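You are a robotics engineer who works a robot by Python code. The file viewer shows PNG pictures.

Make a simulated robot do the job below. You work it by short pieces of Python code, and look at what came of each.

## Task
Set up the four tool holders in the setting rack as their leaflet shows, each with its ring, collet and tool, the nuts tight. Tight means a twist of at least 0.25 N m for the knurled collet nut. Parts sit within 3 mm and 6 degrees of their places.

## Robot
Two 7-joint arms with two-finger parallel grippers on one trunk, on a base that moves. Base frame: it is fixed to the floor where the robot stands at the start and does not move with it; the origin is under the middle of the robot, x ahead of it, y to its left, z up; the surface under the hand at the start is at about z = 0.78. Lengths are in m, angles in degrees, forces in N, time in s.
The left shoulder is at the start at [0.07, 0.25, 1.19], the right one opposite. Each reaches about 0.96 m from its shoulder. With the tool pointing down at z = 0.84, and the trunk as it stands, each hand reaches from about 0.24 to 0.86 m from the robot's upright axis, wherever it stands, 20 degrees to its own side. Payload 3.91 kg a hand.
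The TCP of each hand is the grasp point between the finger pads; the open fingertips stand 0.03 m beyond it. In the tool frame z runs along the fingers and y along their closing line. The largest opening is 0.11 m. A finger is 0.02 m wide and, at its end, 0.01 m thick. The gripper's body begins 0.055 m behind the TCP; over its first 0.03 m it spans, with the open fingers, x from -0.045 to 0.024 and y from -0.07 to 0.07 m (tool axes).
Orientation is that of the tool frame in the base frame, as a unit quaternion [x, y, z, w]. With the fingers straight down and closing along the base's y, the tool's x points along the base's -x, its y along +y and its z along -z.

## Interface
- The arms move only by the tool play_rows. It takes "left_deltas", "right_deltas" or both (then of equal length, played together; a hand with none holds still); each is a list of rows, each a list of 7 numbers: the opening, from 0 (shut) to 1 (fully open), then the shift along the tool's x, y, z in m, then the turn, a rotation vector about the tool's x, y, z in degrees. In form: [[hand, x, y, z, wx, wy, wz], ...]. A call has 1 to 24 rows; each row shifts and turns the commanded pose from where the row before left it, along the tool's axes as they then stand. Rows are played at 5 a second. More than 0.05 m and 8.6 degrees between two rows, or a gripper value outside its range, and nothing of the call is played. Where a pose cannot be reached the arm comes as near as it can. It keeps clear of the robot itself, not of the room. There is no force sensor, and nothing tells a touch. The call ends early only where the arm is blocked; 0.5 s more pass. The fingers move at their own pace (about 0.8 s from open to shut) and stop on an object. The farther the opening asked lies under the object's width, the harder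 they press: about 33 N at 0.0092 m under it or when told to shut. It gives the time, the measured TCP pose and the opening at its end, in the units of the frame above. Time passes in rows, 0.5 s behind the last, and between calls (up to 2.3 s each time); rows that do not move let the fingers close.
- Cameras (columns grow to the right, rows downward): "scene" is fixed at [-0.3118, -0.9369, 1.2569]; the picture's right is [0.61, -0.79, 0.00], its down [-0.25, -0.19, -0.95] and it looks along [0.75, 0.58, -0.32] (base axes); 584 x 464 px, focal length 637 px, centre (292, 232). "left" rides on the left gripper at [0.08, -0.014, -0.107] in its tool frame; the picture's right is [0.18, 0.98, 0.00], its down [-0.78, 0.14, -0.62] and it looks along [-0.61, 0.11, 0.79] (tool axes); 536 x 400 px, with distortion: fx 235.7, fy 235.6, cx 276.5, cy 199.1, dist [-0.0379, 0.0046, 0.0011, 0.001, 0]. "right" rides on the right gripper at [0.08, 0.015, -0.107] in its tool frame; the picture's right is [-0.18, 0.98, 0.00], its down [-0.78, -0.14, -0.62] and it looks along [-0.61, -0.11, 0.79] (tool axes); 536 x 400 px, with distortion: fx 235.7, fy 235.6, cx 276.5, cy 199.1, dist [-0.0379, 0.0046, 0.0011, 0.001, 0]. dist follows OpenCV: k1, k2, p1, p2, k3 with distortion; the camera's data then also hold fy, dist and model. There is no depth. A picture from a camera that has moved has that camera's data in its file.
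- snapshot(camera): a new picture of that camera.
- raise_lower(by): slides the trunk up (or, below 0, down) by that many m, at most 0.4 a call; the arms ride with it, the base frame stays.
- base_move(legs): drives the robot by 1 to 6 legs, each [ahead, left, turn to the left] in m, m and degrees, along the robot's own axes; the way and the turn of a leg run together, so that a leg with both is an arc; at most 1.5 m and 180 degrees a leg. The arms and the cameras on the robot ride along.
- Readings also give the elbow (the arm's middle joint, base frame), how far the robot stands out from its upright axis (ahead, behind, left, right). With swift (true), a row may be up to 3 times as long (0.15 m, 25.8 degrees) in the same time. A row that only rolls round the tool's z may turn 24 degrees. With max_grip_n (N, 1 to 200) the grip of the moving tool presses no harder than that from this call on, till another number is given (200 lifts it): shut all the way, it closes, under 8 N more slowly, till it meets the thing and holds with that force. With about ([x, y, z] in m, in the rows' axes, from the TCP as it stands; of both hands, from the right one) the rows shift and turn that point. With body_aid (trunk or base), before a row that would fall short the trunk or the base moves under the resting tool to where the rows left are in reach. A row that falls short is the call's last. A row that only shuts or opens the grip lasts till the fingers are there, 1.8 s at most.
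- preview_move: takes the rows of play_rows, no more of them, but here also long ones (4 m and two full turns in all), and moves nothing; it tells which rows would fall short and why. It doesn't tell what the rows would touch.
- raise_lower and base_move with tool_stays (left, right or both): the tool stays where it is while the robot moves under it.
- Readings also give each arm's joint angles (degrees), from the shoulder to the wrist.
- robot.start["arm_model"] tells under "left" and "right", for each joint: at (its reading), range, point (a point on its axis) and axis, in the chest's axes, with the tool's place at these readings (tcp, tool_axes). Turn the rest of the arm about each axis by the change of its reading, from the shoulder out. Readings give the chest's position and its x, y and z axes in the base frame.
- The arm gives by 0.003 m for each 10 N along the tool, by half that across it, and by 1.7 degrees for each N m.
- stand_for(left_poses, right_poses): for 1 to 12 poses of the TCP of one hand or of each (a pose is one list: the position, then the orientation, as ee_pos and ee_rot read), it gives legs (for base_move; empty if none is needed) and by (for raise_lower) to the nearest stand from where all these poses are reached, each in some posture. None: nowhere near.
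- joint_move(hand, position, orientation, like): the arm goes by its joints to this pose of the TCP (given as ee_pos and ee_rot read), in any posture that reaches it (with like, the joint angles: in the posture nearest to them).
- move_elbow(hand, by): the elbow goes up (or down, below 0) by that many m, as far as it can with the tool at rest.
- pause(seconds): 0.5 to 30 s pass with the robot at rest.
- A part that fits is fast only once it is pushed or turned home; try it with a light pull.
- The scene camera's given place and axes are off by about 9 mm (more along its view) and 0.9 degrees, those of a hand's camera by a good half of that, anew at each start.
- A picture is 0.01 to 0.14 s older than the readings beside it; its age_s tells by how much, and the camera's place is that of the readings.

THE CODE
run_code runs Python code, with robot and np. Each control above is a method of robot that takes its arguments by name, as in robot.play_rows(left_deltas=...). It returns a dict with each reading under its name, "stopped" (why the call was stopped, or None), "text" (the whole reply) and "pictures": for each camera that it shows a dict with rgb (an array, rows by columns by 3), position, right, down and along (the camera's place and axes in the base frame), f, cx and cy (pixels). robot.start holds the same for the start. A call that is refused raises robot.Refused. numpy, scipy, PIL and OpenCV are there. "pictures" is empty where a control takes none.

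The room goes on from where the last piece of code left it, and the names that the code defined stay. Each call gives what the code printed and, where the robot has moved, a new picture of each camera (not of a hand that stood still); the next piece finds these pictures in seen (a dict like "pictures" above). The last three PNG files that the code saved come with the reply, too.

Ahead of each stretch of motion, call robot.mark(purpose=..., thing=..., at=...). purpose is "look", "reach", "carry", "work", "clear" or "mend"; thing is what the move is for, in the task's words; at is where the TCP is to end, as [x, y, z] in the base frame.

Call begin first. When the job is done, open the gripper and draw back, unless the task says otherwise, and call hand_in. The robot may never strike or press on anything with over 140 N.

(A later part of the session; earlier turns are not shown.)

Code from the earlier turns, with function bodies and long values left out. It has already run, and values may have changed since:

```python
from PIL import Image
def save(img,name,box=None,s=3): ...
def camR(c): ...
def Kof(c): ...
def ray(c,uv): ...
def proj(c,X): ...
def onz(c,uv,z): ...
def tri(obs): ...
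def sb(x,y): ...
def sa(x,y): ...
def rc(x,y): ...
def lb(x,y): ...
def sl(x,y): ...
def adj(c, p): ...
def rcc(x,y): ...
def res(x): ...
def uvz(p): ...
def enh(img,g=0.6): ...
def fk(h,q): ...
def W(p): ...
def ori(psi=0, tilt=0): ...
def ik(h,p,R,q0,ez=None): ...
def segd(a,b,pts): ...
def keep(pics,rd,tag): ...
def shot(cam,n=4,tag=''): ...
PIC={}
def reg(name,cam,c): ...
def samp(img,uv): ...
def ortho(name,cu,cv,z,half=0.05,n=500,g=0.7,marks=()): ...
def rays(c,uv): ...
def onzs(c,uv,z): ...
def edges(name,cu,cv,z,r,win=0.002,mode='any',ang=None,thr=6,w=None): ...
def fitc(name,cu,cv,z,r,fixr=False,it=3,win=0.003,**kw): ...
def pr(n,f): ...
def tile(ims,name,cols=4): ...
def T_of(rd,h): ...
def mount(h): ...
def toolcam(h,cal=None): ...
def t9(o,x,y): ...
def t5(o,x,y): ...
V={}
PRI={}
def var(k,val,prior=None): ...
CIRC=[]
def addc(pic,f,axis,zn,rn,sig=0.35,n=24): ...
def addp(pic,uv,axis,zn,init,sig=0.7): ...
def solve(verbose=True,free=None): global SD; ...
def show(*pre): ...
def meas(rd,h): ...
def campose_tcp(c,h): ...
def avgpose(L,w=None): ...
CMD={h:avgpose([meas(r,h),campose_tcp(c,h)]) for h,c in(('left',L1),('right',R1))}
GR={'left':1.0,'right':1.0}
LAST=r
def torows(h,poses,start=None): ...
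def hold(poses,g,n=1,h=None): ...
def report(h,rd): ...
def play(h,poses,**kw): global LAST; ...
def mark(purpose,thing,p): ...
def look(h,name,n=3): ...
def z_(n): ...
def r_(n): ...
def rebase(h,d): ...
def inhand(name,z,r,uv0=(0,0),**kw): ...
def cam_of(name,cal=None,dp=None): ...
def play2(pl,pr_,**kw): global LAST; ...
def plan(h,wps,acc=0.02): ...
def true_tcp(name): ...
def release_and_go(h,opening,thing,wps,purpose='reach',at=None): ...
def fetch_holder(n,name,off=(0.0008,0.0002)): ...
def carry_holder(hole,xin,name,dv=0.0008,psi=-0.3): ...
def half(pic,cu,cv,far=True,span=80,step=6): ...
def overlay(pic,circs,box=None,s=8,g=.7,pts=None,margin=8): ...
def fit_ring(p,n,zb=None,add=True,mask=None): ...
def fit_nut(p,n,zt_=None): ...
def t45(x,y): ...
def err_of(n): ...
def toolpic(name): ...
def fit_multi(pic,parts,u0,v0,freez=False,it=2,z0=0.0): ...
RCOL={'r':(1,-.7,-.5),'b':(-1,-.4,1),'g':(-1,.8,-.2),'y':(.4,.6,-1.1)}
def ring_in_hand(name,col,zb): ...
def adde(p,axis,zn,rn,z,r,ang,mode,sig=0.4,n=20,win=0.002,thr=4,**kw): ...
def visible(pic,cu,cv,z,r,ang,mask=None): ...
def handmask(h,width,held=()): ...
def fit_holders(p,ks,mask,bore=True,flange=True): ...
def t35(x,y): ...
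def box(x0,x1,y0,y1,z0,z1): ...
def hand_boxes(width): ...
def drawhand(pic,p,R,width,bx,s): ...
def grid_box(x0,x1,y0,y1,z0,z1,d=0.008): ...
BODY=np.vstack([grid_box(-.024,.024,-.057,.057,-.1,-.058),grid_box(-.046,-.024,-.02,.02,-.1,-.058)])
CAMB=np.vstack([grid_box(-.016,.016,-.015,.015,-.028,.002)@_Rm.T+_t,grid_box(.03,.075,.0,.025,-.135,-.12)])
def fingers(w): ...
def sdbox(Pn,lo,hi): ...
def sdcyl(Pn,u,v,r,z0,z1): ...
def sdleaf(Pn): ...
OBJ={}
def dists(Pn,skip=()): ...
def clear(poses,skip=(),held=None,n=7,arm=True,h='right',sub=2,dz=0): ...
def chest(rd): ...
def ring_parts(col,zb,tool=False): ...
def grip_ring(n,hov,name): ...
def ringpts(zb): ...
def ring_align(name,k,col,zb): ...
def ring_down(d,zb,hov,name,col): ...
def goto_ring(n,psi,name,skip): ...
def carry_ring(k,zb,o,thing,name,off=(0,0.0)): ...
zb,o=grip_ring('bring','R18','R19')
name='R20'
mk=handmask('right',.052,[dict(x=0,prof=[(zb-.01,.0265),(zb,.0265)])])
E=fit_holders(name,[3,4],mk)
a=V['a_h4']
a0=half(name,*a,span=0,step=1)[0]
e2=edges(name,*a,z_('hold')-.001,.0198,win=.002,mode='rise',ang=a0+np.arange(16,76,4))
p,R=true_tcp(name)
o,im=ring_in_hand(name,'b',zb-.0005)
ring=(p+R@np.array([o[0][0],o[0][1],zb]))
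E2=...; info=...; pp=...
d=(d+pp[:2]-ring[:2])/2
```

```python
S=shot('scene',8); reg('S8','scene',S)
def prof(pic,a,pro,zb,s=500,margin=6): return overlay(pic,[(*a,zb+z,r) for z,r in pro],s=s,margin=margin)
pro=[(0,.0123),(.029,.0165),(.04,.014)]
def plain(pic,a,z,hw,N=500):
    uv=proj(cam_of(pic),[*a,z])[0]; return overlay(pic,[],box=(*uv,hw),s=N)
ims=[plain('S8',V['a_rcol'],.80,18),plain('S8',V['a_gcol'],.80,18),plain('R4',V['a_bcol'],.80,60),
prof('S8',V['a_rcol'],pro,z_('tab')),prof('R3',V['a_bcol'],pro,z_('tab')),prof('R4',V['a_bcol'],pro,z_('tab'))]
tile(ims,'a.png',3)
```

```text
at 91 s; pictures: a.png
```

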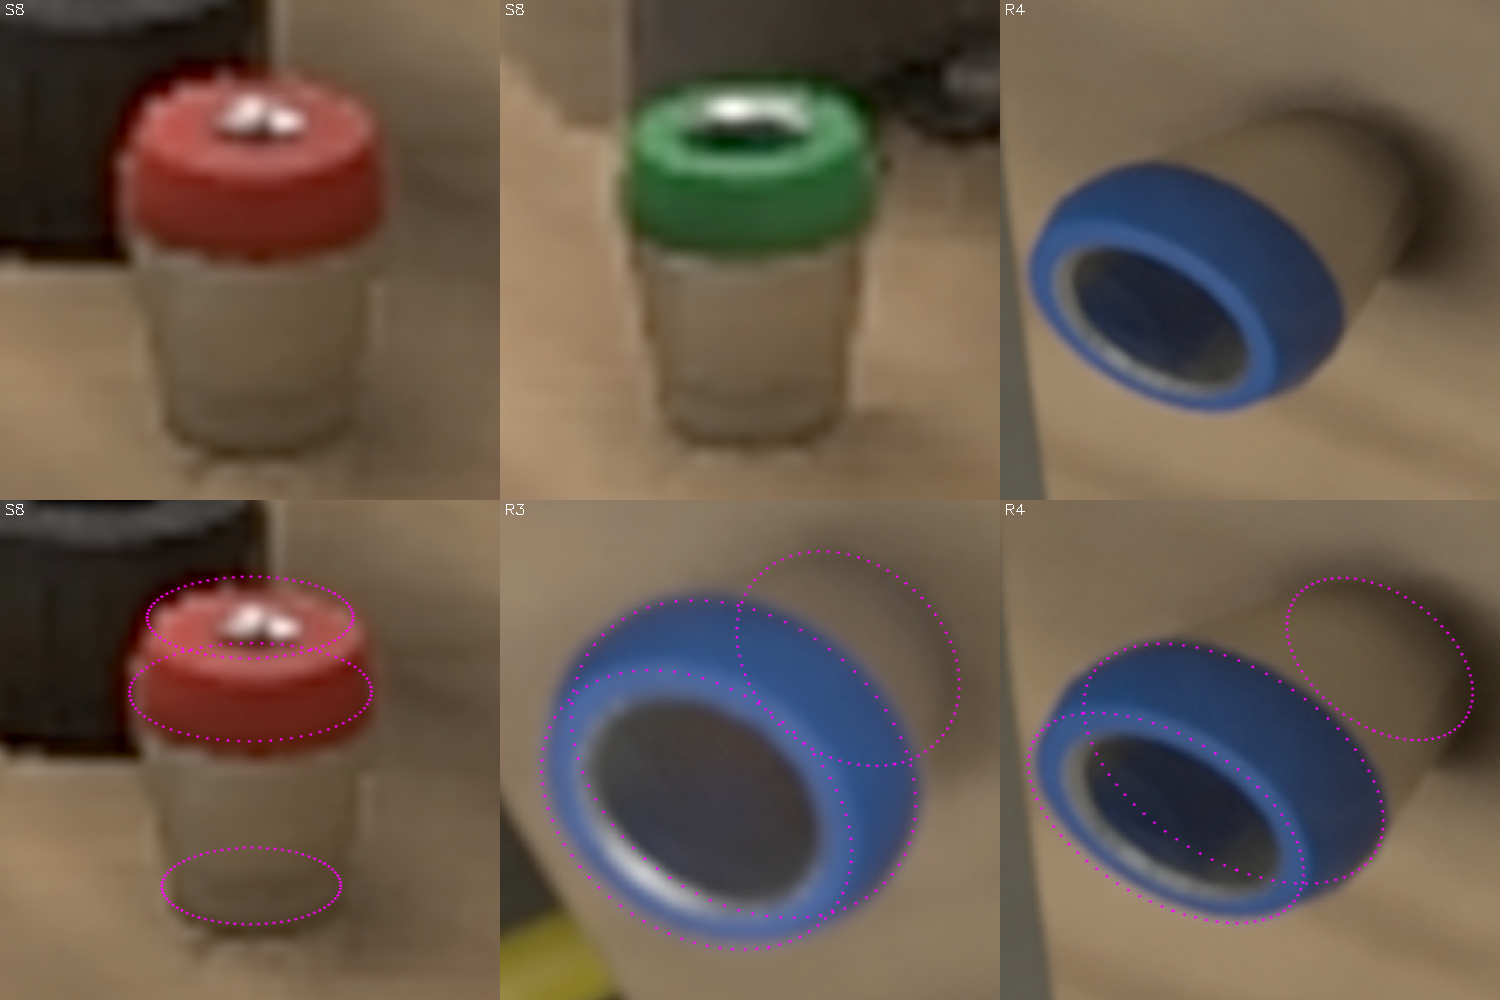

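```python
NAME=dict(r='red',y='yellow',g='green',b='blue')
def col_parts(col,zb,sg=1):
    w=np.array(RCOL[col]); return [(zb+sg*0.0395,.0139,'far',-w,60),(zb+sg*0.0288,.0165,'near',-w,60)]
def goto_collet(n,prev,psi,name,skip,op=0.068,zc=0.995):
    p0=CMD['right'][0]; g=np.array([*V['a_'+n],0.836]); GR['right']=op/0.11
    ps=plan('right',[dict(p=[*p0[:2],zc],b=0.025),dict(p=[*g[:2],zc],R=ori(psi),b=0.08,g=0.058),dict(p=g+[0,0,.035],v=.04,g=0.052)]); print(len(ps))
    m=clear(ps,skip=skip); m2=clear([(g,ori(psi),.052/.11)],skip=(n,'table'),sub=1,n=4)
    pv=robot.preview_move(right_deltas=torows('right',ps))['text']; print(pv)
    assert m>0.007 and m2>0.008 and 'every row' in pv
    if prev: mark('clear',prev,[*p0[:2],zc]); play('right',hold([],op,1,'right'))
    mark('reach',NAME[n[0]]+' collet',g)
    play('right',ps); c=look('right',name)
    pp,info,E=fit_multi(name,col_parts(n[0],z_('tab')),*V['a_'+n]); print('collet at',pp,info,'expected',V['a_'+n])
    Image.fromarray(overlay(name,[(*pp[:2],z_('tab')+z,r) for z,r in pro],s=600,margin=20,pts=E)).save('a.png')
    return pp
pp=goto_collet('rcol','blue ring',42,'R22',('F4',))
S=shot('scene'); save(enh(S['rgb'],.7),'c.png',(140,140,280,250),7)
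```

```text
11
fing-H4 14 (row 0); fing-rcol 24 (row 10); fing-F3 27 (row 0); fing-rack 28 (row 0); fing-H3 32 (row 0); fing-nutA 41 (row 10); fing-nutB 44 (row 10)
end joints [  81.   59. -106.  135.   69.  -77.   38.] elbow [ 0.48 -0.5   1.15]
fing-nutA 28 (row 0); fing-nutB 34 (row 0); fing-gcol 38 (row 0); body-gcol 77 (row 0)
end joints [  82.   57. -113.  132.   65.  -71.   39.] elbow [ 0.49 -0.49  1.15]
every row is in reach
right t 91.4 at [0.5985 0.0636 0.9263] err mm [ 2.   0.3 -1.3] deg [0.   0.   0.02] width 0.0683 q [87.4, 22.5, -100.0, 121.2, 82.0, -81.8, 57.7] elbow [ 0.63 -0.3   1.17] 
right t 94.1 at [ 0.5632 -0.1521  0.8677] err mm [ 0.1 -0.4 -3.3] deg [0.14 0.21 0.16] width 0.0525 q [82.7, 59.2, -108.7, 135.3, 69.2, -75.3, 37.7] elbow [ 0.48 -0.5   1.16] 
R22 camera-derived TCP minus command, mm [ 0.7 -1.8 -3.1] [ 0.21  0.11 -0.03]
collet at [ 0.563  -0.1526  0.    ] [(25, 0.03), (25, 0.1)] expected [ 0.5632 -0.1517]
at 94 s; pictures: scene, right, a.png, c.png
```

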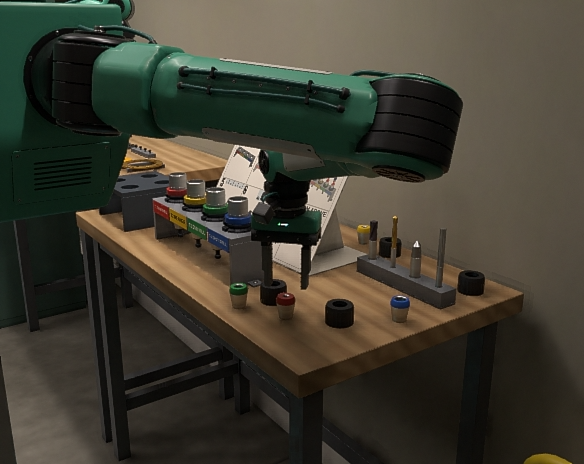

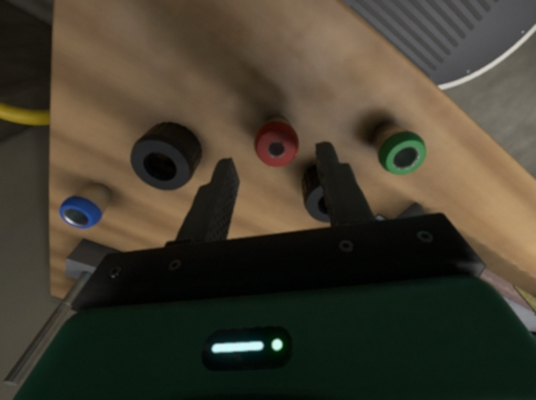

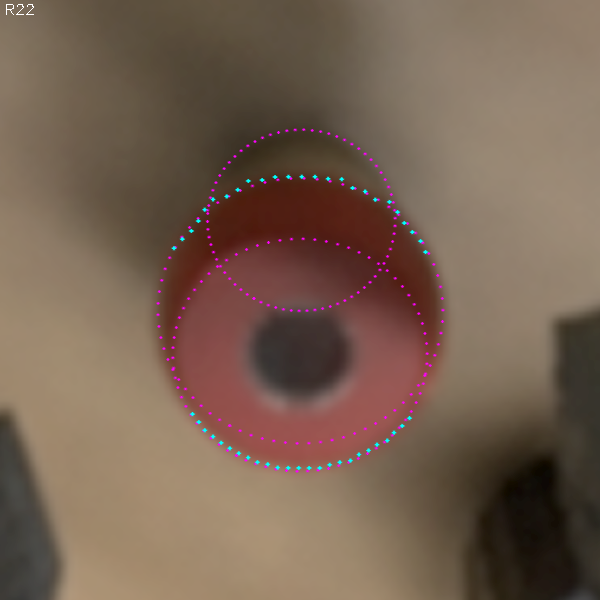

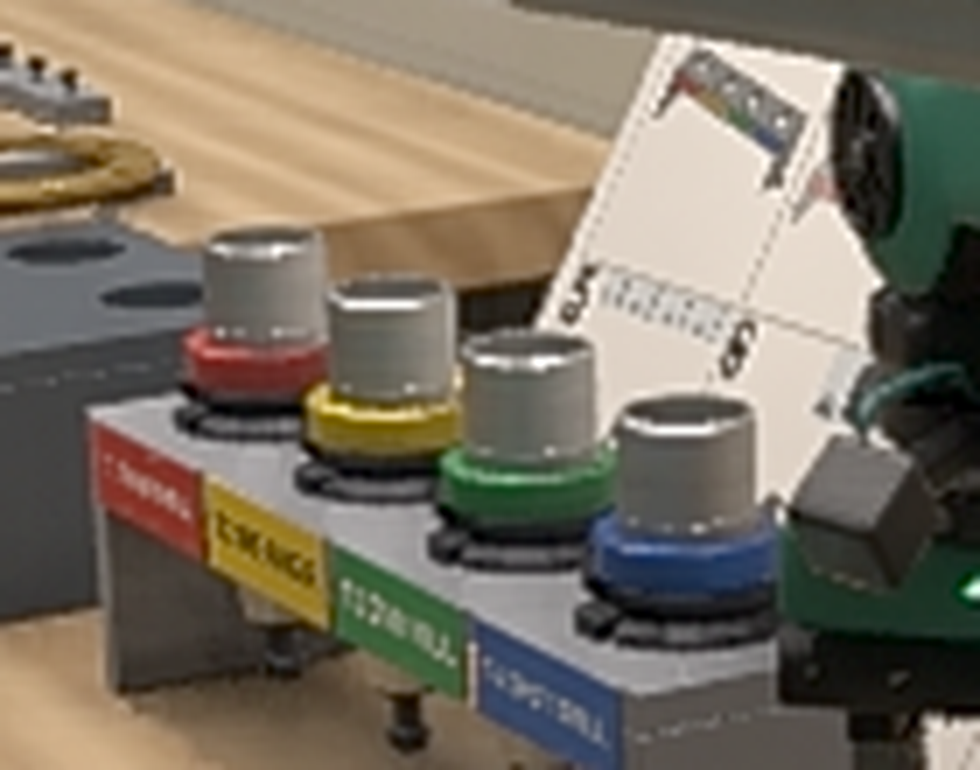

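```python
def colpts(zb):
    a=np.radians(np.arange(0,360,20)); return (0.033,np.array([[r*np.cos(t),r*np.sin(t),zb-z] for t in a for z,r in pro]))
def col_in_hand(name,col,zb,freez=False):
    t=toolpic(name); p,info,E=fit_multi(t,col_parts(col,zb,-1),0.0,0.0,freez=freez); print(name,'collet in hand',(p*1000).round(2),info)
    return p,overlay(t,[(*p[:2],zb+p[2]-z,r) for z,r in pro],s=600,pts=E,margin=20)
def grip_collet(n,pp,hov,name):
    e=true_tcp(hov)[0]-PIC[hov][1]['tcp_cmd'][0]; e[2]=(e[2]-0.001)/2
    g=np.array([*pp[:2],z_('tab')+0.0565])-e
    ps=plan('right',[dict(p=g,v=0.014,g=0.048)]); ps=hold(ps,0.048,1); ps=hold(ps,0.026,1)
    play('right',ps); look('right',name); OBJ.pop(n,None)
    assert abs(LAST['right_gripper_width']-0.0325)<0.002
    zb=PIC[name][1]['tcp'][0][2]-z_('tab'); o,im=col_in_hand(name,n[0],zb); print('zb',zb); Image.fromarray(im).save('b.png')
    return zb,o
def carry_collet(k,zb,o,col,name,off=(0,0.0),zc=1.025):
    p0,R=CMD['right']; t=V['a_h%d'%k]-(R@[o[0],o[1],0])[:2]+off
    ps=plan('right',[dict(p=[p0[0],p0[1],zc],b=0.08),dict(p=[*t,zc],b=0.018),dict(p=[*t,z_('hold')+zb-0.003],v=0.012)]); print(len(ps))
    m=clear(ps[:-2],skip=('table',),held=colpts(zb))
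    pv=robot.preview_move(right_deltas=torows('right',ps))['text']; print(pv)
    assert m>0.005 and 'every row' in pv
    mark('carry',NAME[col]+' collet',[*t,0.971]); play('right',ps); look('right',name)
def collet_align(name,k,col,zb):
    mk=handmask('right',.033,[dict(x=0,prof=[(zb-z,r+.001) for z,r in pro])])
    for i in range(2):
        E=fit_holders(name,[j for j in(k,k+1) if 1<=j<=4 and 'C%d'%j not in OBJ],mk); solve(free=['dp_'+name],verbose=i==1)
    err_of(name); p,R=true_tcp(name); o,im=col_in_hand(name,col,zb); b=p+R@np.array([o[0],o[1],zb]); d=V['a_h%d'%k]-b[:2]; print('collet bottom',b,'correction',d*1000)
    a=V['a_h%d'%k]; tile([im,overlay(name,[(*a,z_('hold'),.0169),(*a,z_('flB'),r_('flB'))],s=600,pts=E,margin=12)],'a.png',2)
    return d
zb,o=grip_collet('rcol',pp,'R22','R23')
carry_collet(1,zb,o,'r','R24',off=(0.0003,0.0005))
d=collet_align('R24',1,'r',zb)
```

```text
right t 96.0 at [ 0.5629 -0.1513  0.8356] err mm [ 0.3  0.2 -2.1] deg [-0.1  -0.06  0.04] width 0.0327 q [78.9, 57.7, -110.1, 133.0, 64.6, -73.4, 38.5] elbow [ 0.48 -0.49  1.14] 
R23 camera-derived TCP minus command, mm [ 0.2  0.6 -0.3] [-0.2   0.03  0.02]
R23 collet in hand [ 1.27 -0.17  0.  ] [(25, 0.1), (25, 0.06)]
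zb 0.05736841991783903
19
held-H1 18 (row 16); held-H2 28 (row 13); held-H3 28 (row 10); held-H4 28 (row 8); fing-nutA 30 (row 0); held-nutA 33 (row 0); fing-nutB 44 (row 0)
end joints [ 96. -17. -93.  82.  96. -86.  56.] elbow [ 0.63 -0.03  1.23]
every row is in reach
right t 100.8 at [0.5998 0.3349 0.9927] err mm [ 0.2 -0.7 -1.4] deg [-0.2  -0.11  0.04] width 0.0327 q [93.0, -16.4, -94.4, 82.9, 93.3, -85.3, 57.3] elbow [ 0.63 -0.03  1.21] 
R24 camera-derived TCP minus command, mm [ 0.5 -1.1 -1. ] [-0.24 -0.03  0.04]
median residuals {'R24': 0.31}
R24 true [0.5999 0.3344 0.9923] err [ 0.3 -1.2 -1.8] [-0.23 -0.05 -0.03]
R24 collet in hand [ 1.53 -0.27  0.  ] [(14, -0.23), (25, -0.1)]
collet bottom [0.599  0.3329 0.935 ] correction [-0.5667  1.1476]
at 101 s; pictures: scene, right, b.png, a.png
```

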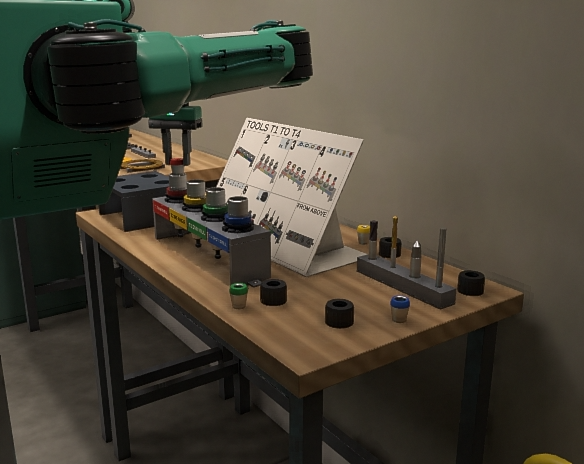

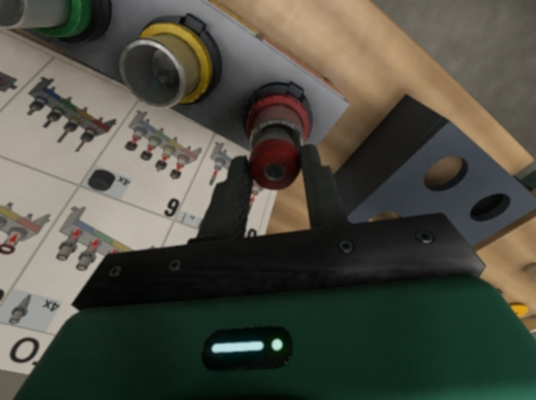

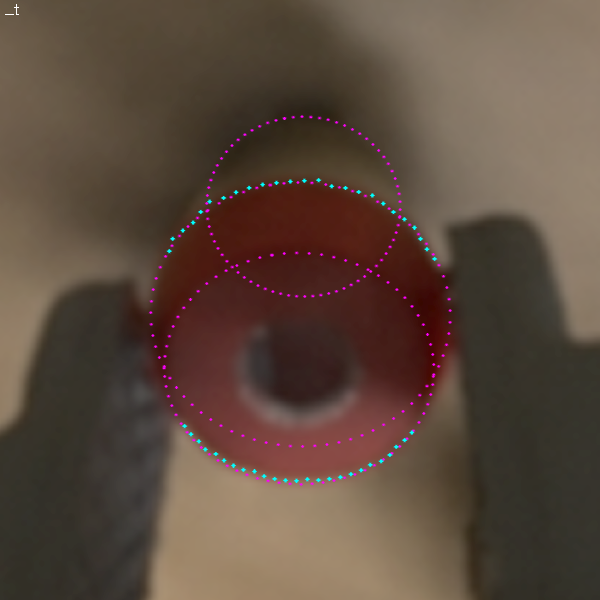

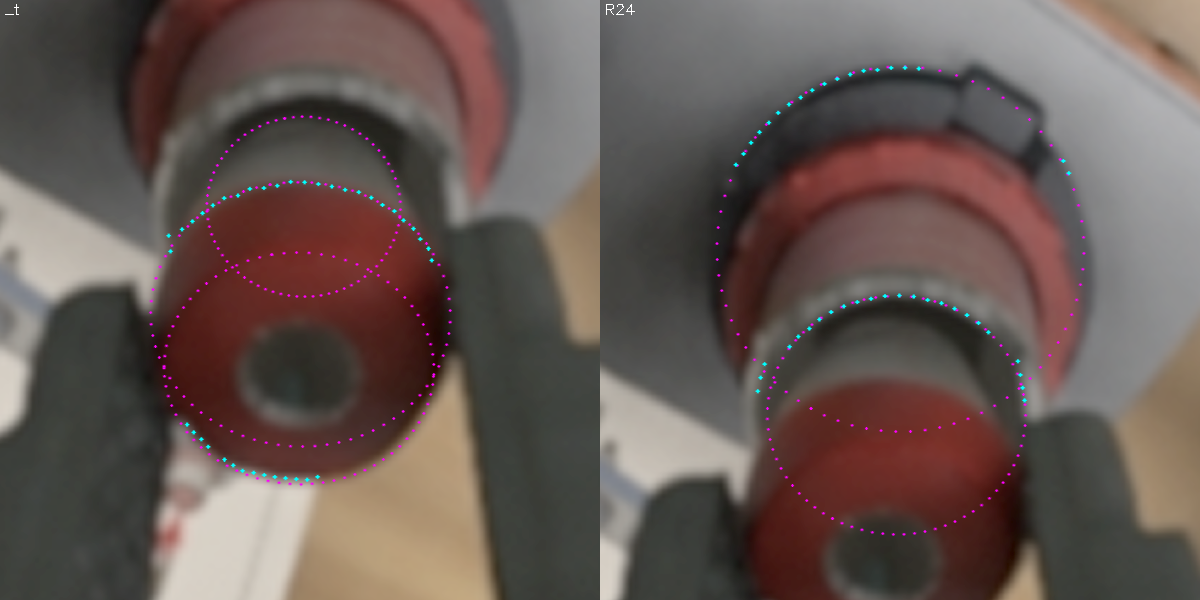

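```python
def collet_down(d,hov,name,k,col):
    p0=CMD['right'][0]; t=p0[:2]+d; ez=true_tcp(hov)[0][2]-p0[2]
    ps=plan('right',[dict(p=[*t,z_('hold')+0.0312-ez],v=0.007)]); print(len(ps))
    play('right',ps); c=look('right',name+'a'); save(enh(c['rgb'],.6),'a.png',(190,70,370,230),4)
    mark('clear',NAME[col]+' collet',[*t,1.0]); play('right',hold([],0.05,1,'right'))
    c=look('right',name); save(enh(c['rgb'],.6),'b.png',(190,70,370,230),4)
    S=shot('scene'); save(enh(S['rgb'],.7),'c.png',(140,140,280,250),7)
    OBJ['C%d'%k]=(*V['a_h%d'%k],.0165,.93,.952)
collet_down(d,'R24','R25',1,'r')
```

```text
4
right t 102.1 at [0.5984 0.336  0.9732] err mm [-0.5 -0.7  0.4] deg [-0.2  -0.11  0.04] width 0.0327 q [91.7, -16.7, -95.4, 82.6, 92.2, -84.4, 57.4] elbow [ 0.64 -0.03  1.2 ] 
R25a camera-derived TCP minus command, mm [ 1.9 -0.8 -0.4] [-0.27 -0.18  0.09]
right t 102.6 at [0.5993 0.3369 0.9727] err mm [ 0.3  0.2 -0.1] deg [-0.16  0.04  0.04] width 0.0498 q [91.7, -16.7, -95.4, 82.4, 92.3, -84.5, 57.2] elbow [ 0.64 -0.03  1.2 ] 
R25 camera-derived TCP minus command, mm [ 2.1 -0.3 -0.4] [-0.3   0.11  0.01]
at 103 s; pictures: scene, right, a.png, b.png, c.png
```

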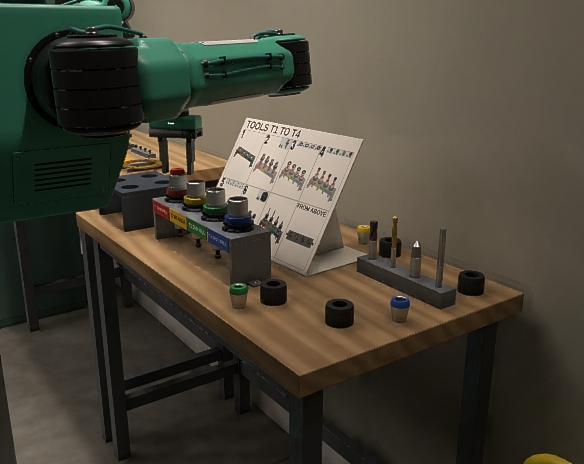

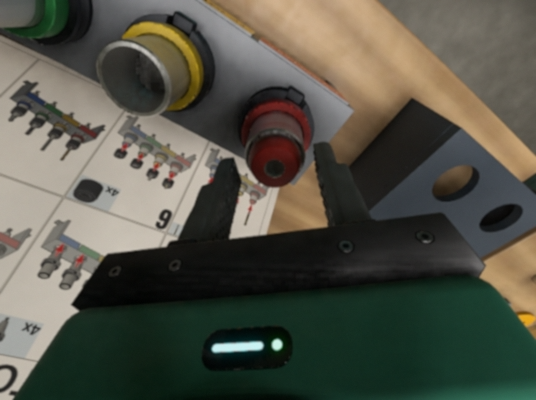

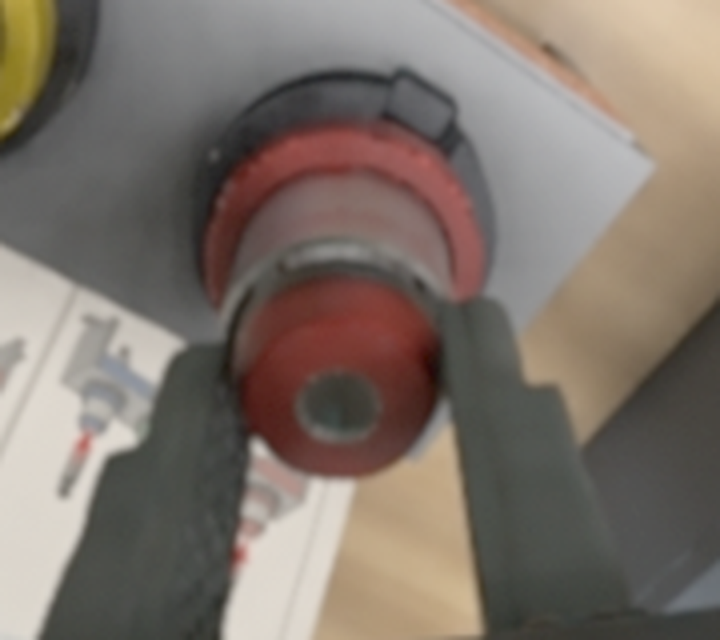

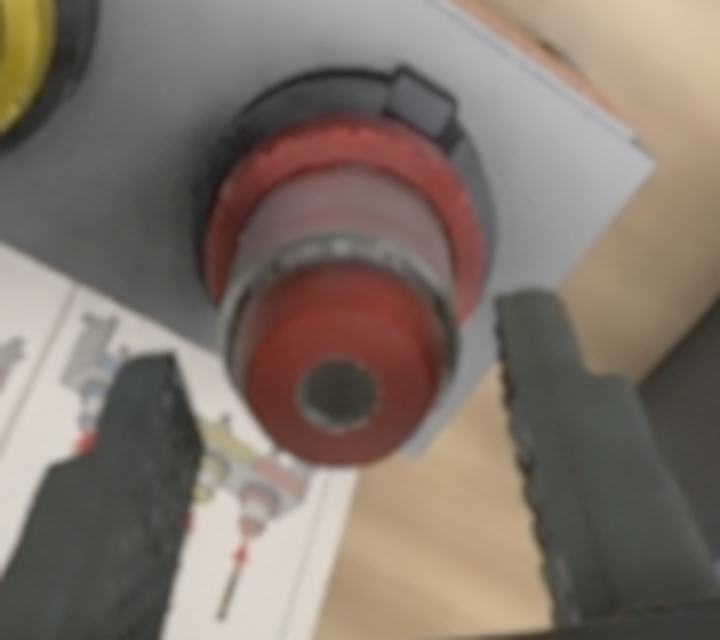

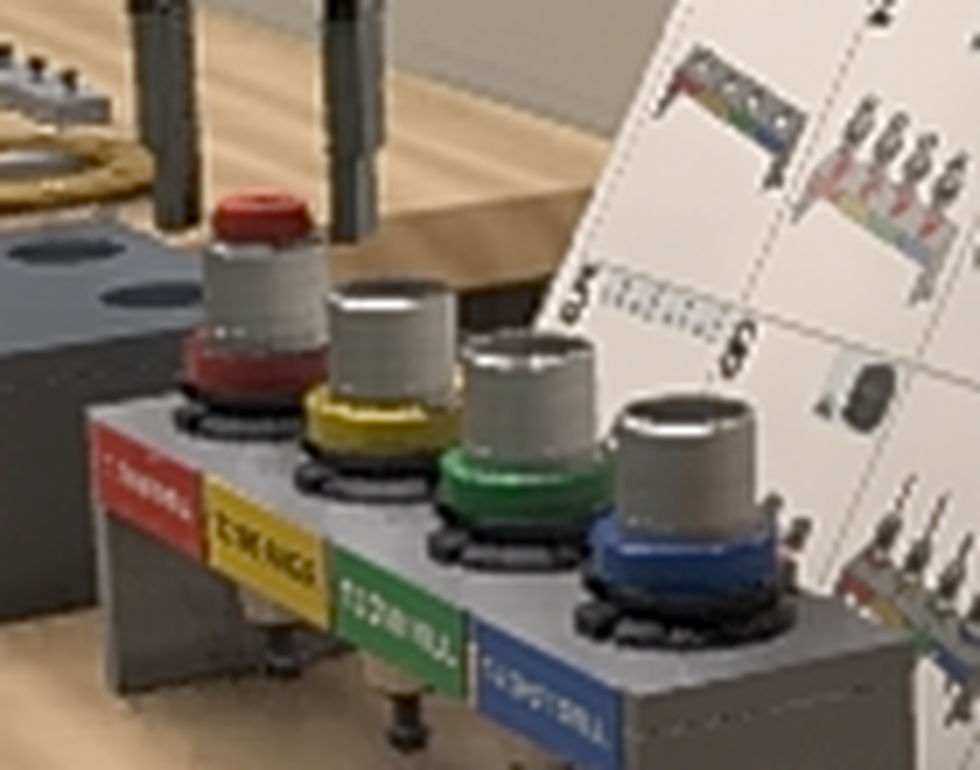

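```python
fit_holders('R25',[2],handmask('right',.05)); fit_holders('R25',[1],handmask('right',.05),bore=False); solve(free=['dp_R25'],verbose=False); err_of('R25')
for fz in(False,True):
    pp,info,E=fit_multi('R25',col_parts('r',z_('hold')-0.0288),*V['a_h1'],freez=fz); print(pp,info)
show('a_ycol','a_nutD')
yc=V['a_ycol']; cp,cR=chest(LAST); q0=np.array([81.,14,-108,55,120,-50,-60])
def armclear(p,R,w,q0,ez=None,skip=()):
    best={}
    def upd(part,Pn,rad):
        for k,d in dists(Pn,skip).items(): best[part+'-'+k]=float((d-rad).min())
    upd('body',p+BODY@R.T,0);upd('cam',p+CAMB@R.T,0);upd('fing',p+fingers(w)@R.T,0);upd('wrist',p+np.outer(np.linspace(-.125,-.19,6),R[:,2]),np.linspace(.035,.055,6))
    q,e=ik('right',cR.T@(p-cp),cR.T@R,q0,ez); J=fk('right',q)[2]@cR.T+cp; s=np.linspace(0,1,20)[:,None]
    upd('fore',J[3]+(J[5]-J[3])*s,np.linspace(.075,.045,20))
    best.pop('fing-table',None)
    return sorted(best.items(),key=lambda kv:kv[1]),q,e,J
for psi in(60,70,80,90):
    for t in(25,35,45,55):
        R=ori(psi,t); p=np.array([*yc,z_('tab')+.030])-R@[0.002,0,0.024]
        b,q,e,J=armclear(p,R,.05,q0,-0.07,skip=('ycol',))
        print(psi,t,q.round(0),round(e,1),' '.join('%s %.0f'%(k,v*1000) for k,v in b[:5]))
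```

```text
R25 true [0.6    0.3359 0.9722] err [ 1.  -0.8 -0.6] [-0.29  0.08  0.01]
[0.5992 0.3349 0.    ] [(23, 0.07), (25, 0.08)]
[0.5989 0.3347 0.0007] [(23, 0.01), (25, -0.04)]
a_ycol [0.9418 0.0741] +- [0. 0.]
a_nutD [ 0.9333 -0.0203] +- [ 0. -0.]
60 25 [  80.   15. -103.   60.   97.  -47.  -16.] 0.0 fore-leaflet -29 wrist-leaflet -0 fing-leafbase 24 body-strut 27 body-wall 27
60 35 [  80.   19. -106.   65.  101.  -35.  -19.] 0.0 fore-leaflet -10 wrist-leaflet -5 cam-mill 16 fing-leafbase 24 body-strut 26
60 45 [  80.   21. -110.   68.  112.  -22.  -28.] 0.0 wrist-leaflet 3 cam-mill 9 fore-leaflet 9 cam-block 24 fing-leafbase 24
60 55 [  79.   23. -113.   70.  146.  -11.  -62.] 0.0 wrist-mill -6 cam-block -5 fore-drill 3 fore-mill 4 cam-mill 5
70 25 [  80.   14. -104.   56.  105.  -50.  -33.] 0.0 fore-leaflet -20 wrist-leaflet 12 body-wall 21 fing-leafbase 22 cam-mill 30
70 35 [  80.   17. -106.   60.  115.  -39.  -40.] 0.0 fore-leaflet 5 wrist-leaflet 13 cam-mill 19 fing-leafbase 22 body-wall 26
70 45 [  80.   20. -110.   62.  133.  -29.  -56.] 0.0 cam-mill 14 fing-leafbase 22 wrist-leaflet 26 fore-leaflet 28 cam-block 28
70 55 [  79.   21. -114.   63.  163.  -24.  -83.] 0.0 cam-block 1 fore-drill 1 wrist-mill 11 cam-mill 13 wrist-drill 18
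80 25 [  80.   12. -104.   52.  112.  -53.  -48.] 0.0 fore-leaflet -13 body-wall 17 fing-leafbase 22 wrist-leaflet 25 fing-wall 30
80 35 [  80.   15. -107.   54.  125.  -45.  -58.] 0.0 fore-leaflet 15 body-wall 20 fing-leafbase 22 fing-wall 31 wrist-leaflet 32
80 45 [  80.   17. -111.   55.  145.  -39.  -73.] 0.0 fing-leafbase 22 body-wall 22 fing-wall 32 fing-strut 34 fore-drill 36
80 55 [  78.   19. -112.   54.  164.  -38.  -91.] 0.0 fore-drill 8 fing-leafbase 22 cam-table 23 body-wall 24 body-nutD 26
90 25 [  80.    9. -105.   46.  118.  -58.  -63.] 0.0 fore-leaflet -9 body-wall 14 wrist-wall 16 fing-leafbase 22 fore-wall 26
90 35 [  80.   12. -108.   46.  133.  -53.  -73.] 0.0 body-wall 14 wrist-wall 16 fore-leaflet 19 fing-leafbase 22 fore-wall 26
90 45 [  80.   13. -113.   45.  153.  -50.  -87.] 0.0 body-wall 14 wrist-wall 16 fing-leafbase 21 fore-wall 26 fing-wall 30
90 55 [  77.   14. -111.   42.  164.  -53.  -98.] 0.0 body-wall 14 fore-drill 15 wrist-wall 16 fing-leafbase 21 cam-table 23
at 103 s; pictures: none, as the robot has not moved
```

```python
RY=ori(78,42); gy=np.array([*yc,z_('tab')+.030])-RY@[0.002,0,0.024]; print(gy)
p0=CMD['right'][0]
pre=gy-RY[:,2]*0.045
ps=plan('right',[dict(p=[*p0[:2],1.005],b=0.025),dict(p=[0.66,-0.12,1.005],R=ori(52,8),b=0.13),dict(p=[0.915,-0.095,0.985],R=ori(76,36),b=0.05),dict(p=gy-RY[:,2]*0.09+[0,0,.0],R=RY,b=0.03,v=0.035),dict(p=pre,v=0.02)]); print(len(ps))
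print(np.array([q[0] for q in ps]))
m=clear(ps,skip=('C1','H1'),n=14,sub=3)
for part in(ps[:24],): print(robot.preview_move(right_deltas=torows('right',part))['text'])
```

```text
[0.9388 0.0598 0.8283]
23
[[ 0.5991  0.3358  0.9885]
 [ 0.6018  0.3159  1.0048]
 [ 0.6073  0.2742  1.005 ]
 [ 0.6132  0.23    1.005 ]
 [ 0.6191  0.1858  1.005 ]
 [ 0.6251  0.1416  1.005 ]
 [ 0.631   0.0974  1.005 ]
 [ 0.6369  0.0532  1.005 ]
 [ 0.6428  0.009   1.005 ]
 [ 0.6531 -0.0343  1.0047]
 [ 0.6752 -0.0727  1.0033]
 [ 0.7087 -0.0976  1.001 ]
 [ 0.7506 -0.108   0.9979]
 [ 0.795  -0.1068  0.9944]
 [ 0.8393 -0.1024  0.9909]
 [ 0.8831 -0.0967  0.9862]
 [ 0.9116 -0.0791  0.9701]
 [ 0.9197 -0.0547  0.9473]
 [ 0.9227 -0.0295  0.9237]
 [ 0.9257 -0.0056  0.9008]
 [ 0.9282  0.009   0.8857]
 [ 0.9308  0.0221  0.8711]
 [ 0.9325  0.0304  0.8618]]
fing-ycol 27 (row 22); cam-drill 27 (row 20); body-wall 29 (row 22); body-leaflet 33 (row 19); fing-H4 35 (row 8); fing-H3 35 (row 6); fing-H2 35 (row 4); fing-wall 38 (row 22); cam-mill 40 (row 22); fing-nutD 43 (row 22); wrist-leaflet 44 (row 22); fing-leaflet 44 (row 15); fing-strut 46 (row 22); fing-drill 50 (row 13)
end joints [ 70.  24. -82.  63. 107. -51. -53.] elbow [ 0.61 -0.31  1.06]
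every row is in reach
at 103 s; pictures: scene
```

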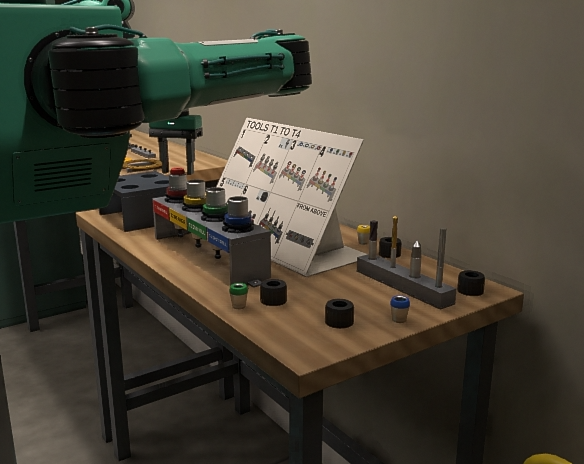

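```python
mark('reach','yellow collet',gy)
play('right',ps); c=look('right','R26')
S=shot('scene'); save(enh(S['rgb'],.6),'c.png',(300,100,520,320),5)
pp,info,E=fit_multi('R26',col_parts('y',z_('tab')),*yc); print(pp,info,yc)
Image.fromarray(overlay('R26',[(*pp[:2],z_('tab')+z,r) for z,r in pro],s=700,margin=25,pts=E)).save('a.png')
```

```text
right t 107.7 at [0.9335 0.029  0.8623] err mm [ 1.  -1.4  0.5] deg [0.16 0.14 0.06] width 0.0498 q [70.6, 24.5, -83.3, 63.9, 107.4, -50.4, -52.5] elbow [ 0.61 -0.31  1.07] 
R26 camera-derived TCP minus command, mm [ 0.8 -0.1  0.4] [0.13 0.25 0.02]
[0.9426 0.078  0.    ] [(25, 0.19), (25, 0.7)] [0.9418 0.0741]
at 108 s; pictures: scene, right, c.png, a.png
```

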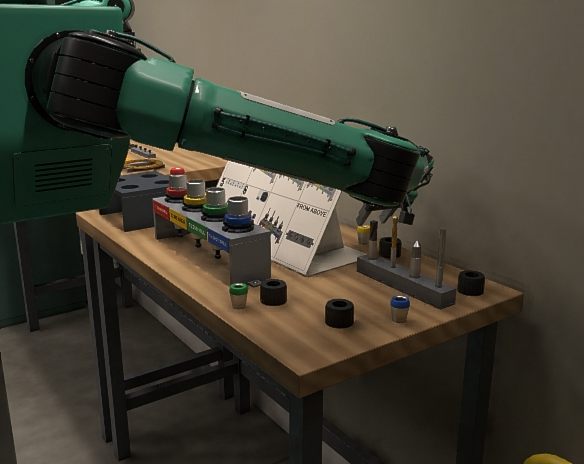

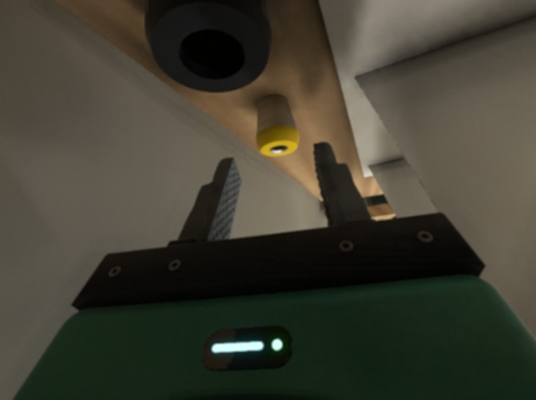

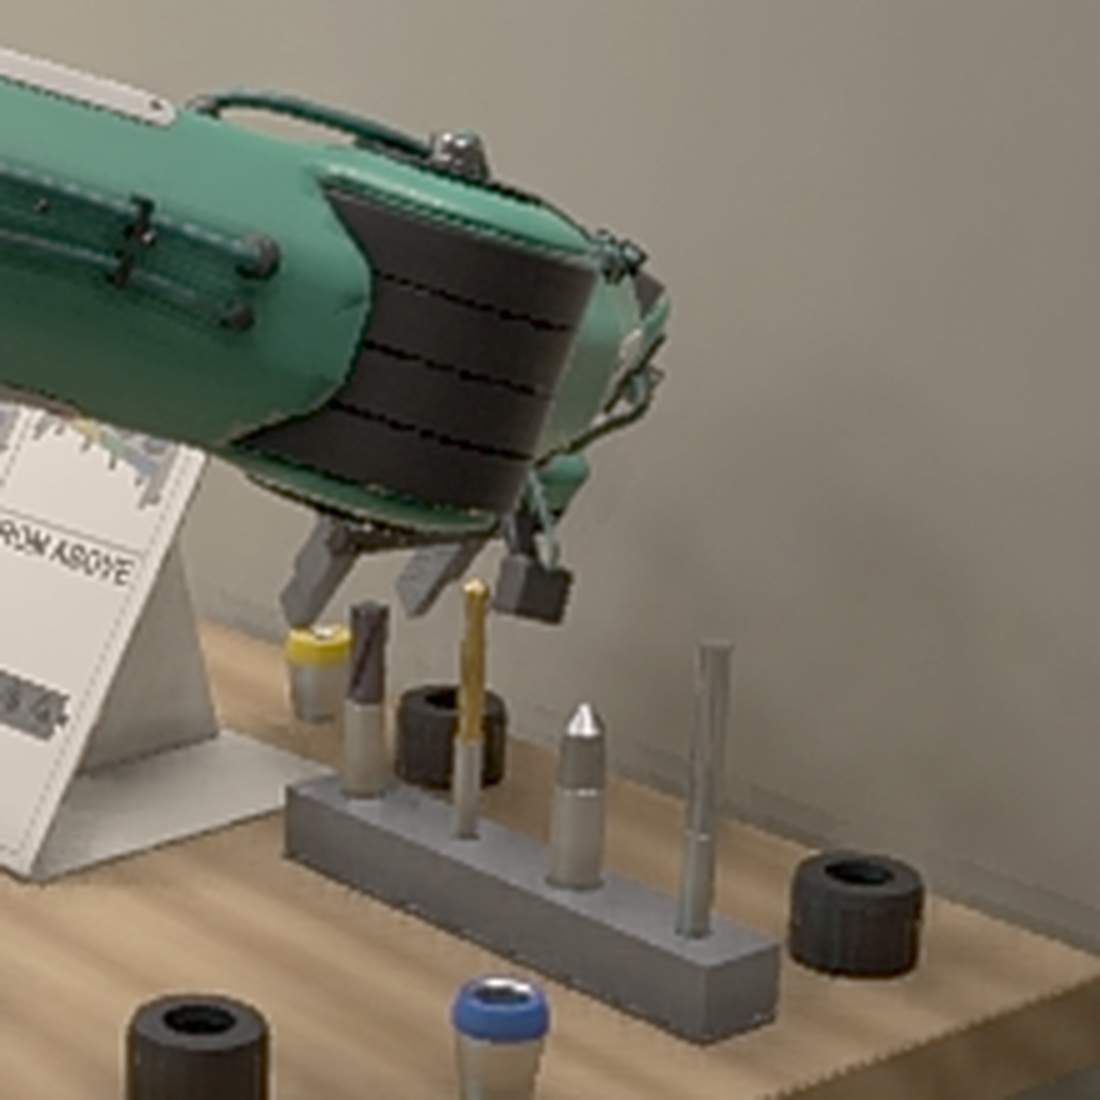

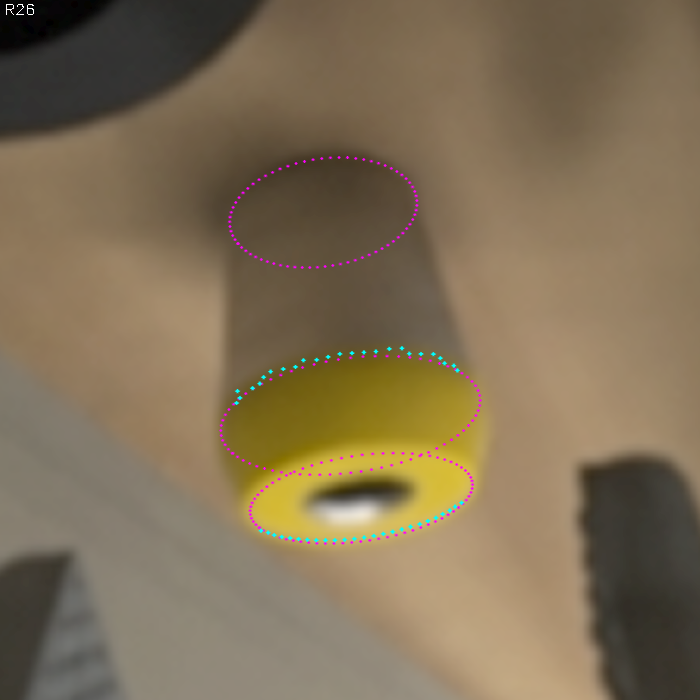

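```python
def add_collet(p,n,z0=None):
    a=V['a_'+n]; w=np.array(RCOL[n[0]])
    e1=adde(p,n,'colT','colT',z_('tab')+.0395,.0139,half(p,*a,far=True,span=60,step=6),'w',w=-w,win=.003,sig=.5,n=14)
    e2=adde(p,n,'colW','colW',z_('tab')+.0288,.0165,half(p,*a,far=False,span=60,step=6),'w',w=-w,win=.003,sig=.5,n=14)
    return np.vstack([e1,e2])
V['a_ycol']=np.array([0.9426,0.0765])
for it in range(2):
    for p,ns in dict(R22=('rcol','gcol','bcol'),R3=('bcol',),R4=('bcol',),R2=('bcol','ycol'),R26=('ycol',),L4=('rcol',)).items():
        for n in ns: add_collet(p,n)
    fit_nut('R22','nutB'); fit_nut('R4','nutB'); fit_nut('R9','nutC')
    a=V['a_nutD']; adde('R26','nutD','nut','nutT',0,0,half('R26',*a,far=True,span=50,step=5),'rise',win=.004)
    solve(verbose=it==1)
show('cal_r','a_ycol','a_gcol','a_bcol','a_nut','z_col','r_col','z_tab','z_nut','r_nut','dp_R26'); err_of('R26')
a=V['a_ycol'];b=V['a_nutD']
tile([overlay('R26',[(*a,z_('colT'),r_('colT')),(*a,z_('colW'),r_('colW')),(*a,z_('tab'),.0123)],s=700,margin=15),overlay('R26',[(*b,z_('nut'),r_('nutT')),(*b,z_('nut'),.013),(*b,z_('nut')-.003,.0243)],s=700,margin=15)],'a.png',2)
```

```text
median residuals {'L0': 0.29, 'L1': 0.26, 'L10': 0.27, 'L12': 0.18, 'L2': 0.27, 'L3': 0.27, 'L4': 0.27, 'L5': 0.29, 'L8': 0.39, 'R0': 0.41, 'R1': 0.37, 'R11': 0.43, 'R15': 0.37, 'R2': 0.45, 'R20': 0.47, 'R22': 0.24, 'R24': 0.29, 'R25': 0.22, 'R26': 0.3, 'R3': 0.25, 'R4': 0.29, 'R6': 0.33, 'R8': 0.41, 'R9': 0.34, 'S0': 0.26, 'tool': 0.38}
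cal_right [ 0.0013  0.0035  0.0044 -0.0024 -0.0099  0.001 ] +- [0.2 0.3 0.4 0.8 0.7 0.6]
z_col [0.8184] +- [0.9]
a_gcol [ 0.519  -0.0673] +- [0.3 0.4]
a_nutA [ 0.5844 -0.0819] +- [0.3 0.2]
z_nut [0.8127] +- [0.5]
a_nutB [ 0.6266 -0.2218] +- [0.3 0.3]
a_bcol [ 0.7164 -0.2749] +- [0.3 0.3]
a_nutC [ 0.9179 -0.2614] +- [0.4 0.4]
z_tab [0.7803] +- [0.5]
a_ycol [0.9428 0.075 ] +- [0.5 0.6]
a_nutD [ 0.937  -0.0188] +- [0.5 0.5]
r_nutT [0.023] +- [0.1]
r_nutO [0.0246] +- [0.1]
z_colT [0.8194] +- [0.5]
r_colT [0.0142] +- [0.1]
z_colW [0.8082] +- [0.5]
r_colW [0.0164] +- [0.1]
dp_R26 [-0.0004 -0.0006 -0.0001  0.0007 -0.0005  0.    ] +- [0.4 0.3 0.5 1.1 1.2 1.2]
R26 true [0.9338 0.0293 0.8615] err [ 1.2 -1.1 -0.3] [0.1  0.21 0.02]
at 108 s; pictures: a.png
```

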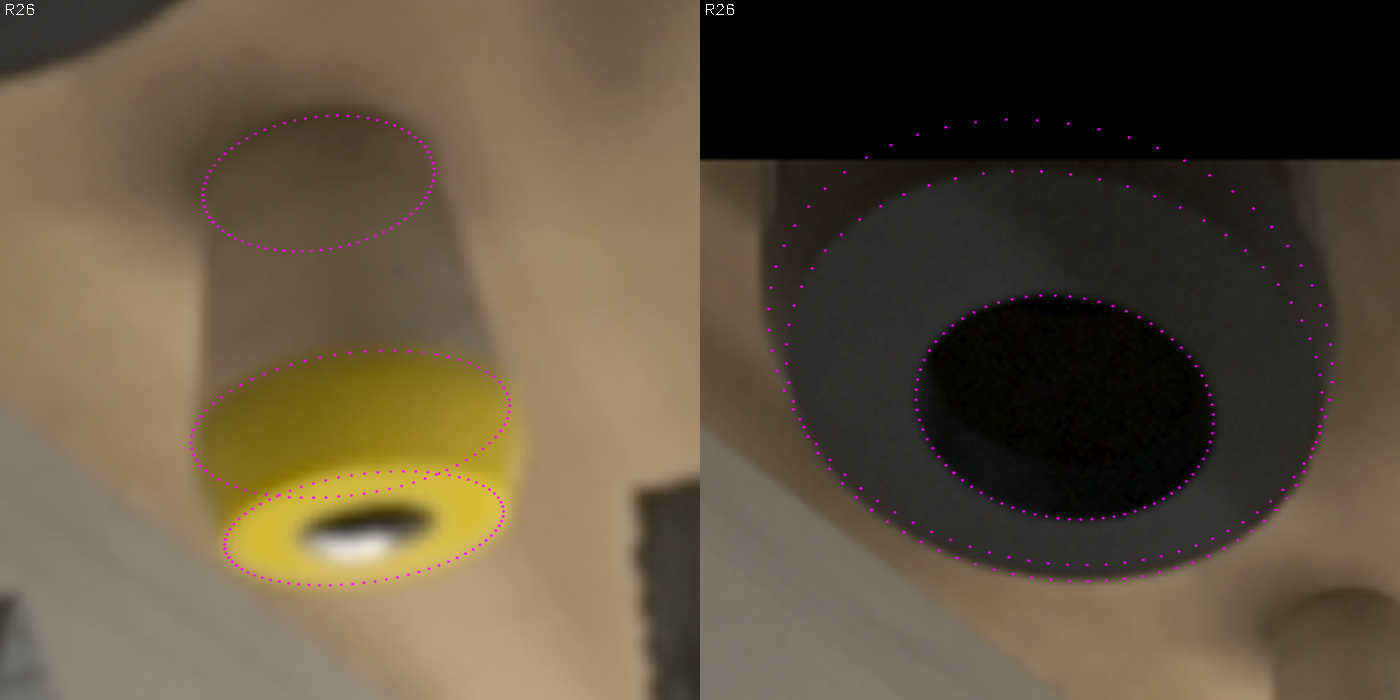

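```python
pro=[(0,.0123),(.028,.0164),(.033,.0164),(.0392,.0142)]
def col_parts(col,zb,sg=1):
    w=np.array(RCOL[col]); return [(zb+sg*0.0391,.0142,'far',-w,60),(zb+sg*0.0279,.0164,'near',-w,60)]
yc=V['a_ycol']; e=true_tcp('R26')[0]-CMD['right'][0]
gy=np.array([*yc,z_('tab')+.031])-RY@[0.0015,0,0.024]
ps=plan('right',[dict(p=gy-e,v=0.014,g=0.048)]); ps=hold(ps,0.048,1)
m=clear(ps,skip=('ycol',),n=8); assert m>0.012
ps=hold(ps,0.026,1)
play('right',ps); c=look('right','R27'); OBJ.pop('ycol')
add_collet('R27','ycol'); 
pp,info,E=fit_multi('R27',col_parts('y',z_('tab')),*yc); print(pp,info,yc)
CIRC[:]=[q for q in CIRC if q[0]!='R27']
Image.fromarray(overlay('R27',[(*pp[:2],z_('tab')+z,r) for z,r in pro],s=700,margin=25,pts=E)).save('a.png')
```

```text
fing-table 22 (row 3); body-wall 23 (row 3); fing-leafbase 24 (row 3); fore-drill 30 (row 4); fing-wall 33 (row 3); fore-leaflet 34 (row 3); fing-strut 35 (row 3); cam-mill 36 (row 3)
end joints [ 69.  19. -84.  57. 107. -49. -55.] elbow [ 0.62 -0.28  1.05]
right t 110.7 at [0.939  0.0608 0.8276] err mm [ 0.5 -0.7 -2.8] deg [0.13 0.05 0.3 ] width 0.0319 q [68.1, 19.1, -82.7, 57.7, 106.4, -48.9, -54.8] elbow [ 0.62 -0.28  1.05] 
R27 camera-derived TCP minus command, mm [ 2.6 -0.2 -1.3] [ 0.16 -0.03  0.06]
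[0.9438 0.0768 0.    ] [(25, 0.17), (20, 0.41)] [0.9428 0.075 ]
at 111 s; pictures: scene, right, a.png
```

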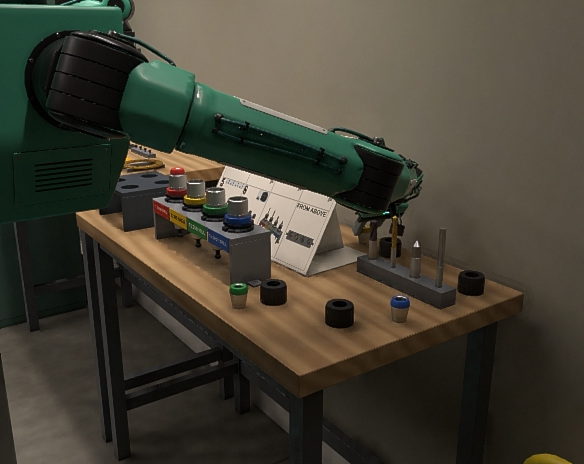

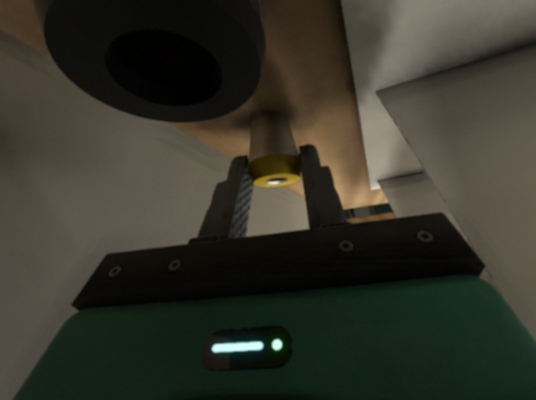

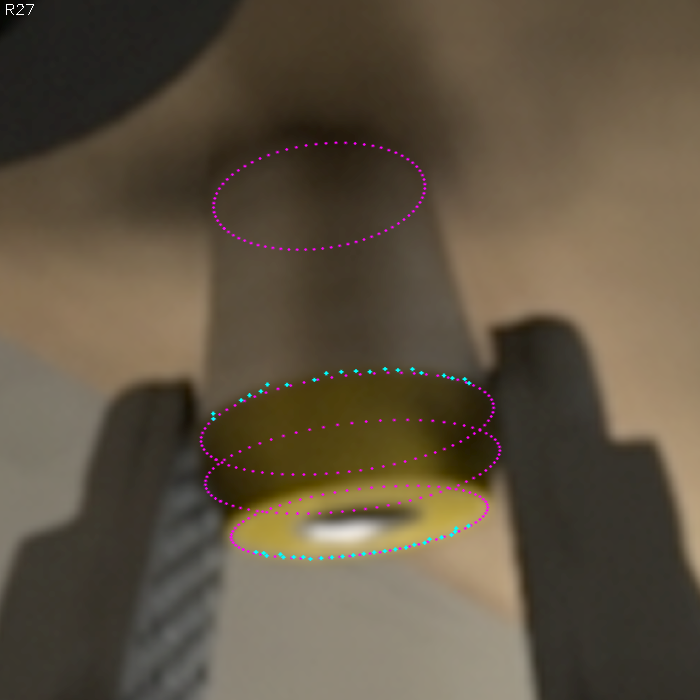

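```python
p,R=true_tcp('R27'); bt=R.T@(np.array([0.9434,0.0757,z_('tab')])-p); ax=R.T@[0,0,1.]; print(bt,ax)
a=np.radians(np.arange(0,360,20)); e1=np.array([0,1.,0]); e2=np.cross(ax,e1)
HP=(0.033,np.array([bt+ax*z+r*(np.cos(t)*e1+np.sin(t)*e2) for t in a for z,r in pro]))
p0=CMD['right'][0]; R2=ori(50,42); hb=np.array([*V['a_h2'],z_('hold')+0.002]); tg=hb-R2@bt
ps=plan('right',[dict(p=p0+[-0.002,-0.01,0.045],b=0.02,v=.03),dict(p=[0.917,-0.085,0.985],R=ori(76,42),b=0.06),dict(p=[0.68,-0.11,1.015],R=ori(60,42),b=0.12),dict(p=[*tg[:2],1.02],R=R2,b=0.02),dict(p=tg,v=0.014)]); print(len(ps))
m=clear(ps,skip=('table',),held=HP,n=12,sub=3)
print(robot.preview_move(right_deltas=torows('right',ps[:24]))['text'])
```

```text
[ 0.0211 -0.0004  0.0458] [-0.6709  0.0007 -0.7415]
21
held-H2 4 (row 20); fing-H2 23 (row 20); body-wall 23 (row 0); body-leaflet 25 (row 3); wrist-leaflet 29 (row 1); held-H3 31 (row 15); cam-drill 32 (row 3); fing-leafbase 32 (row 0); held-H4 33 (row 14); fore-leaflet 34 (row 1); fing-leaflet 35 (row 7); cam-mill 36 (row 0)
end joints [ 75.   8. -88. 124.  39. -80.  66.] elbow [ 0.64 -0.21  1.09]
every row is in reach
at 111 s; pictures: scene
```

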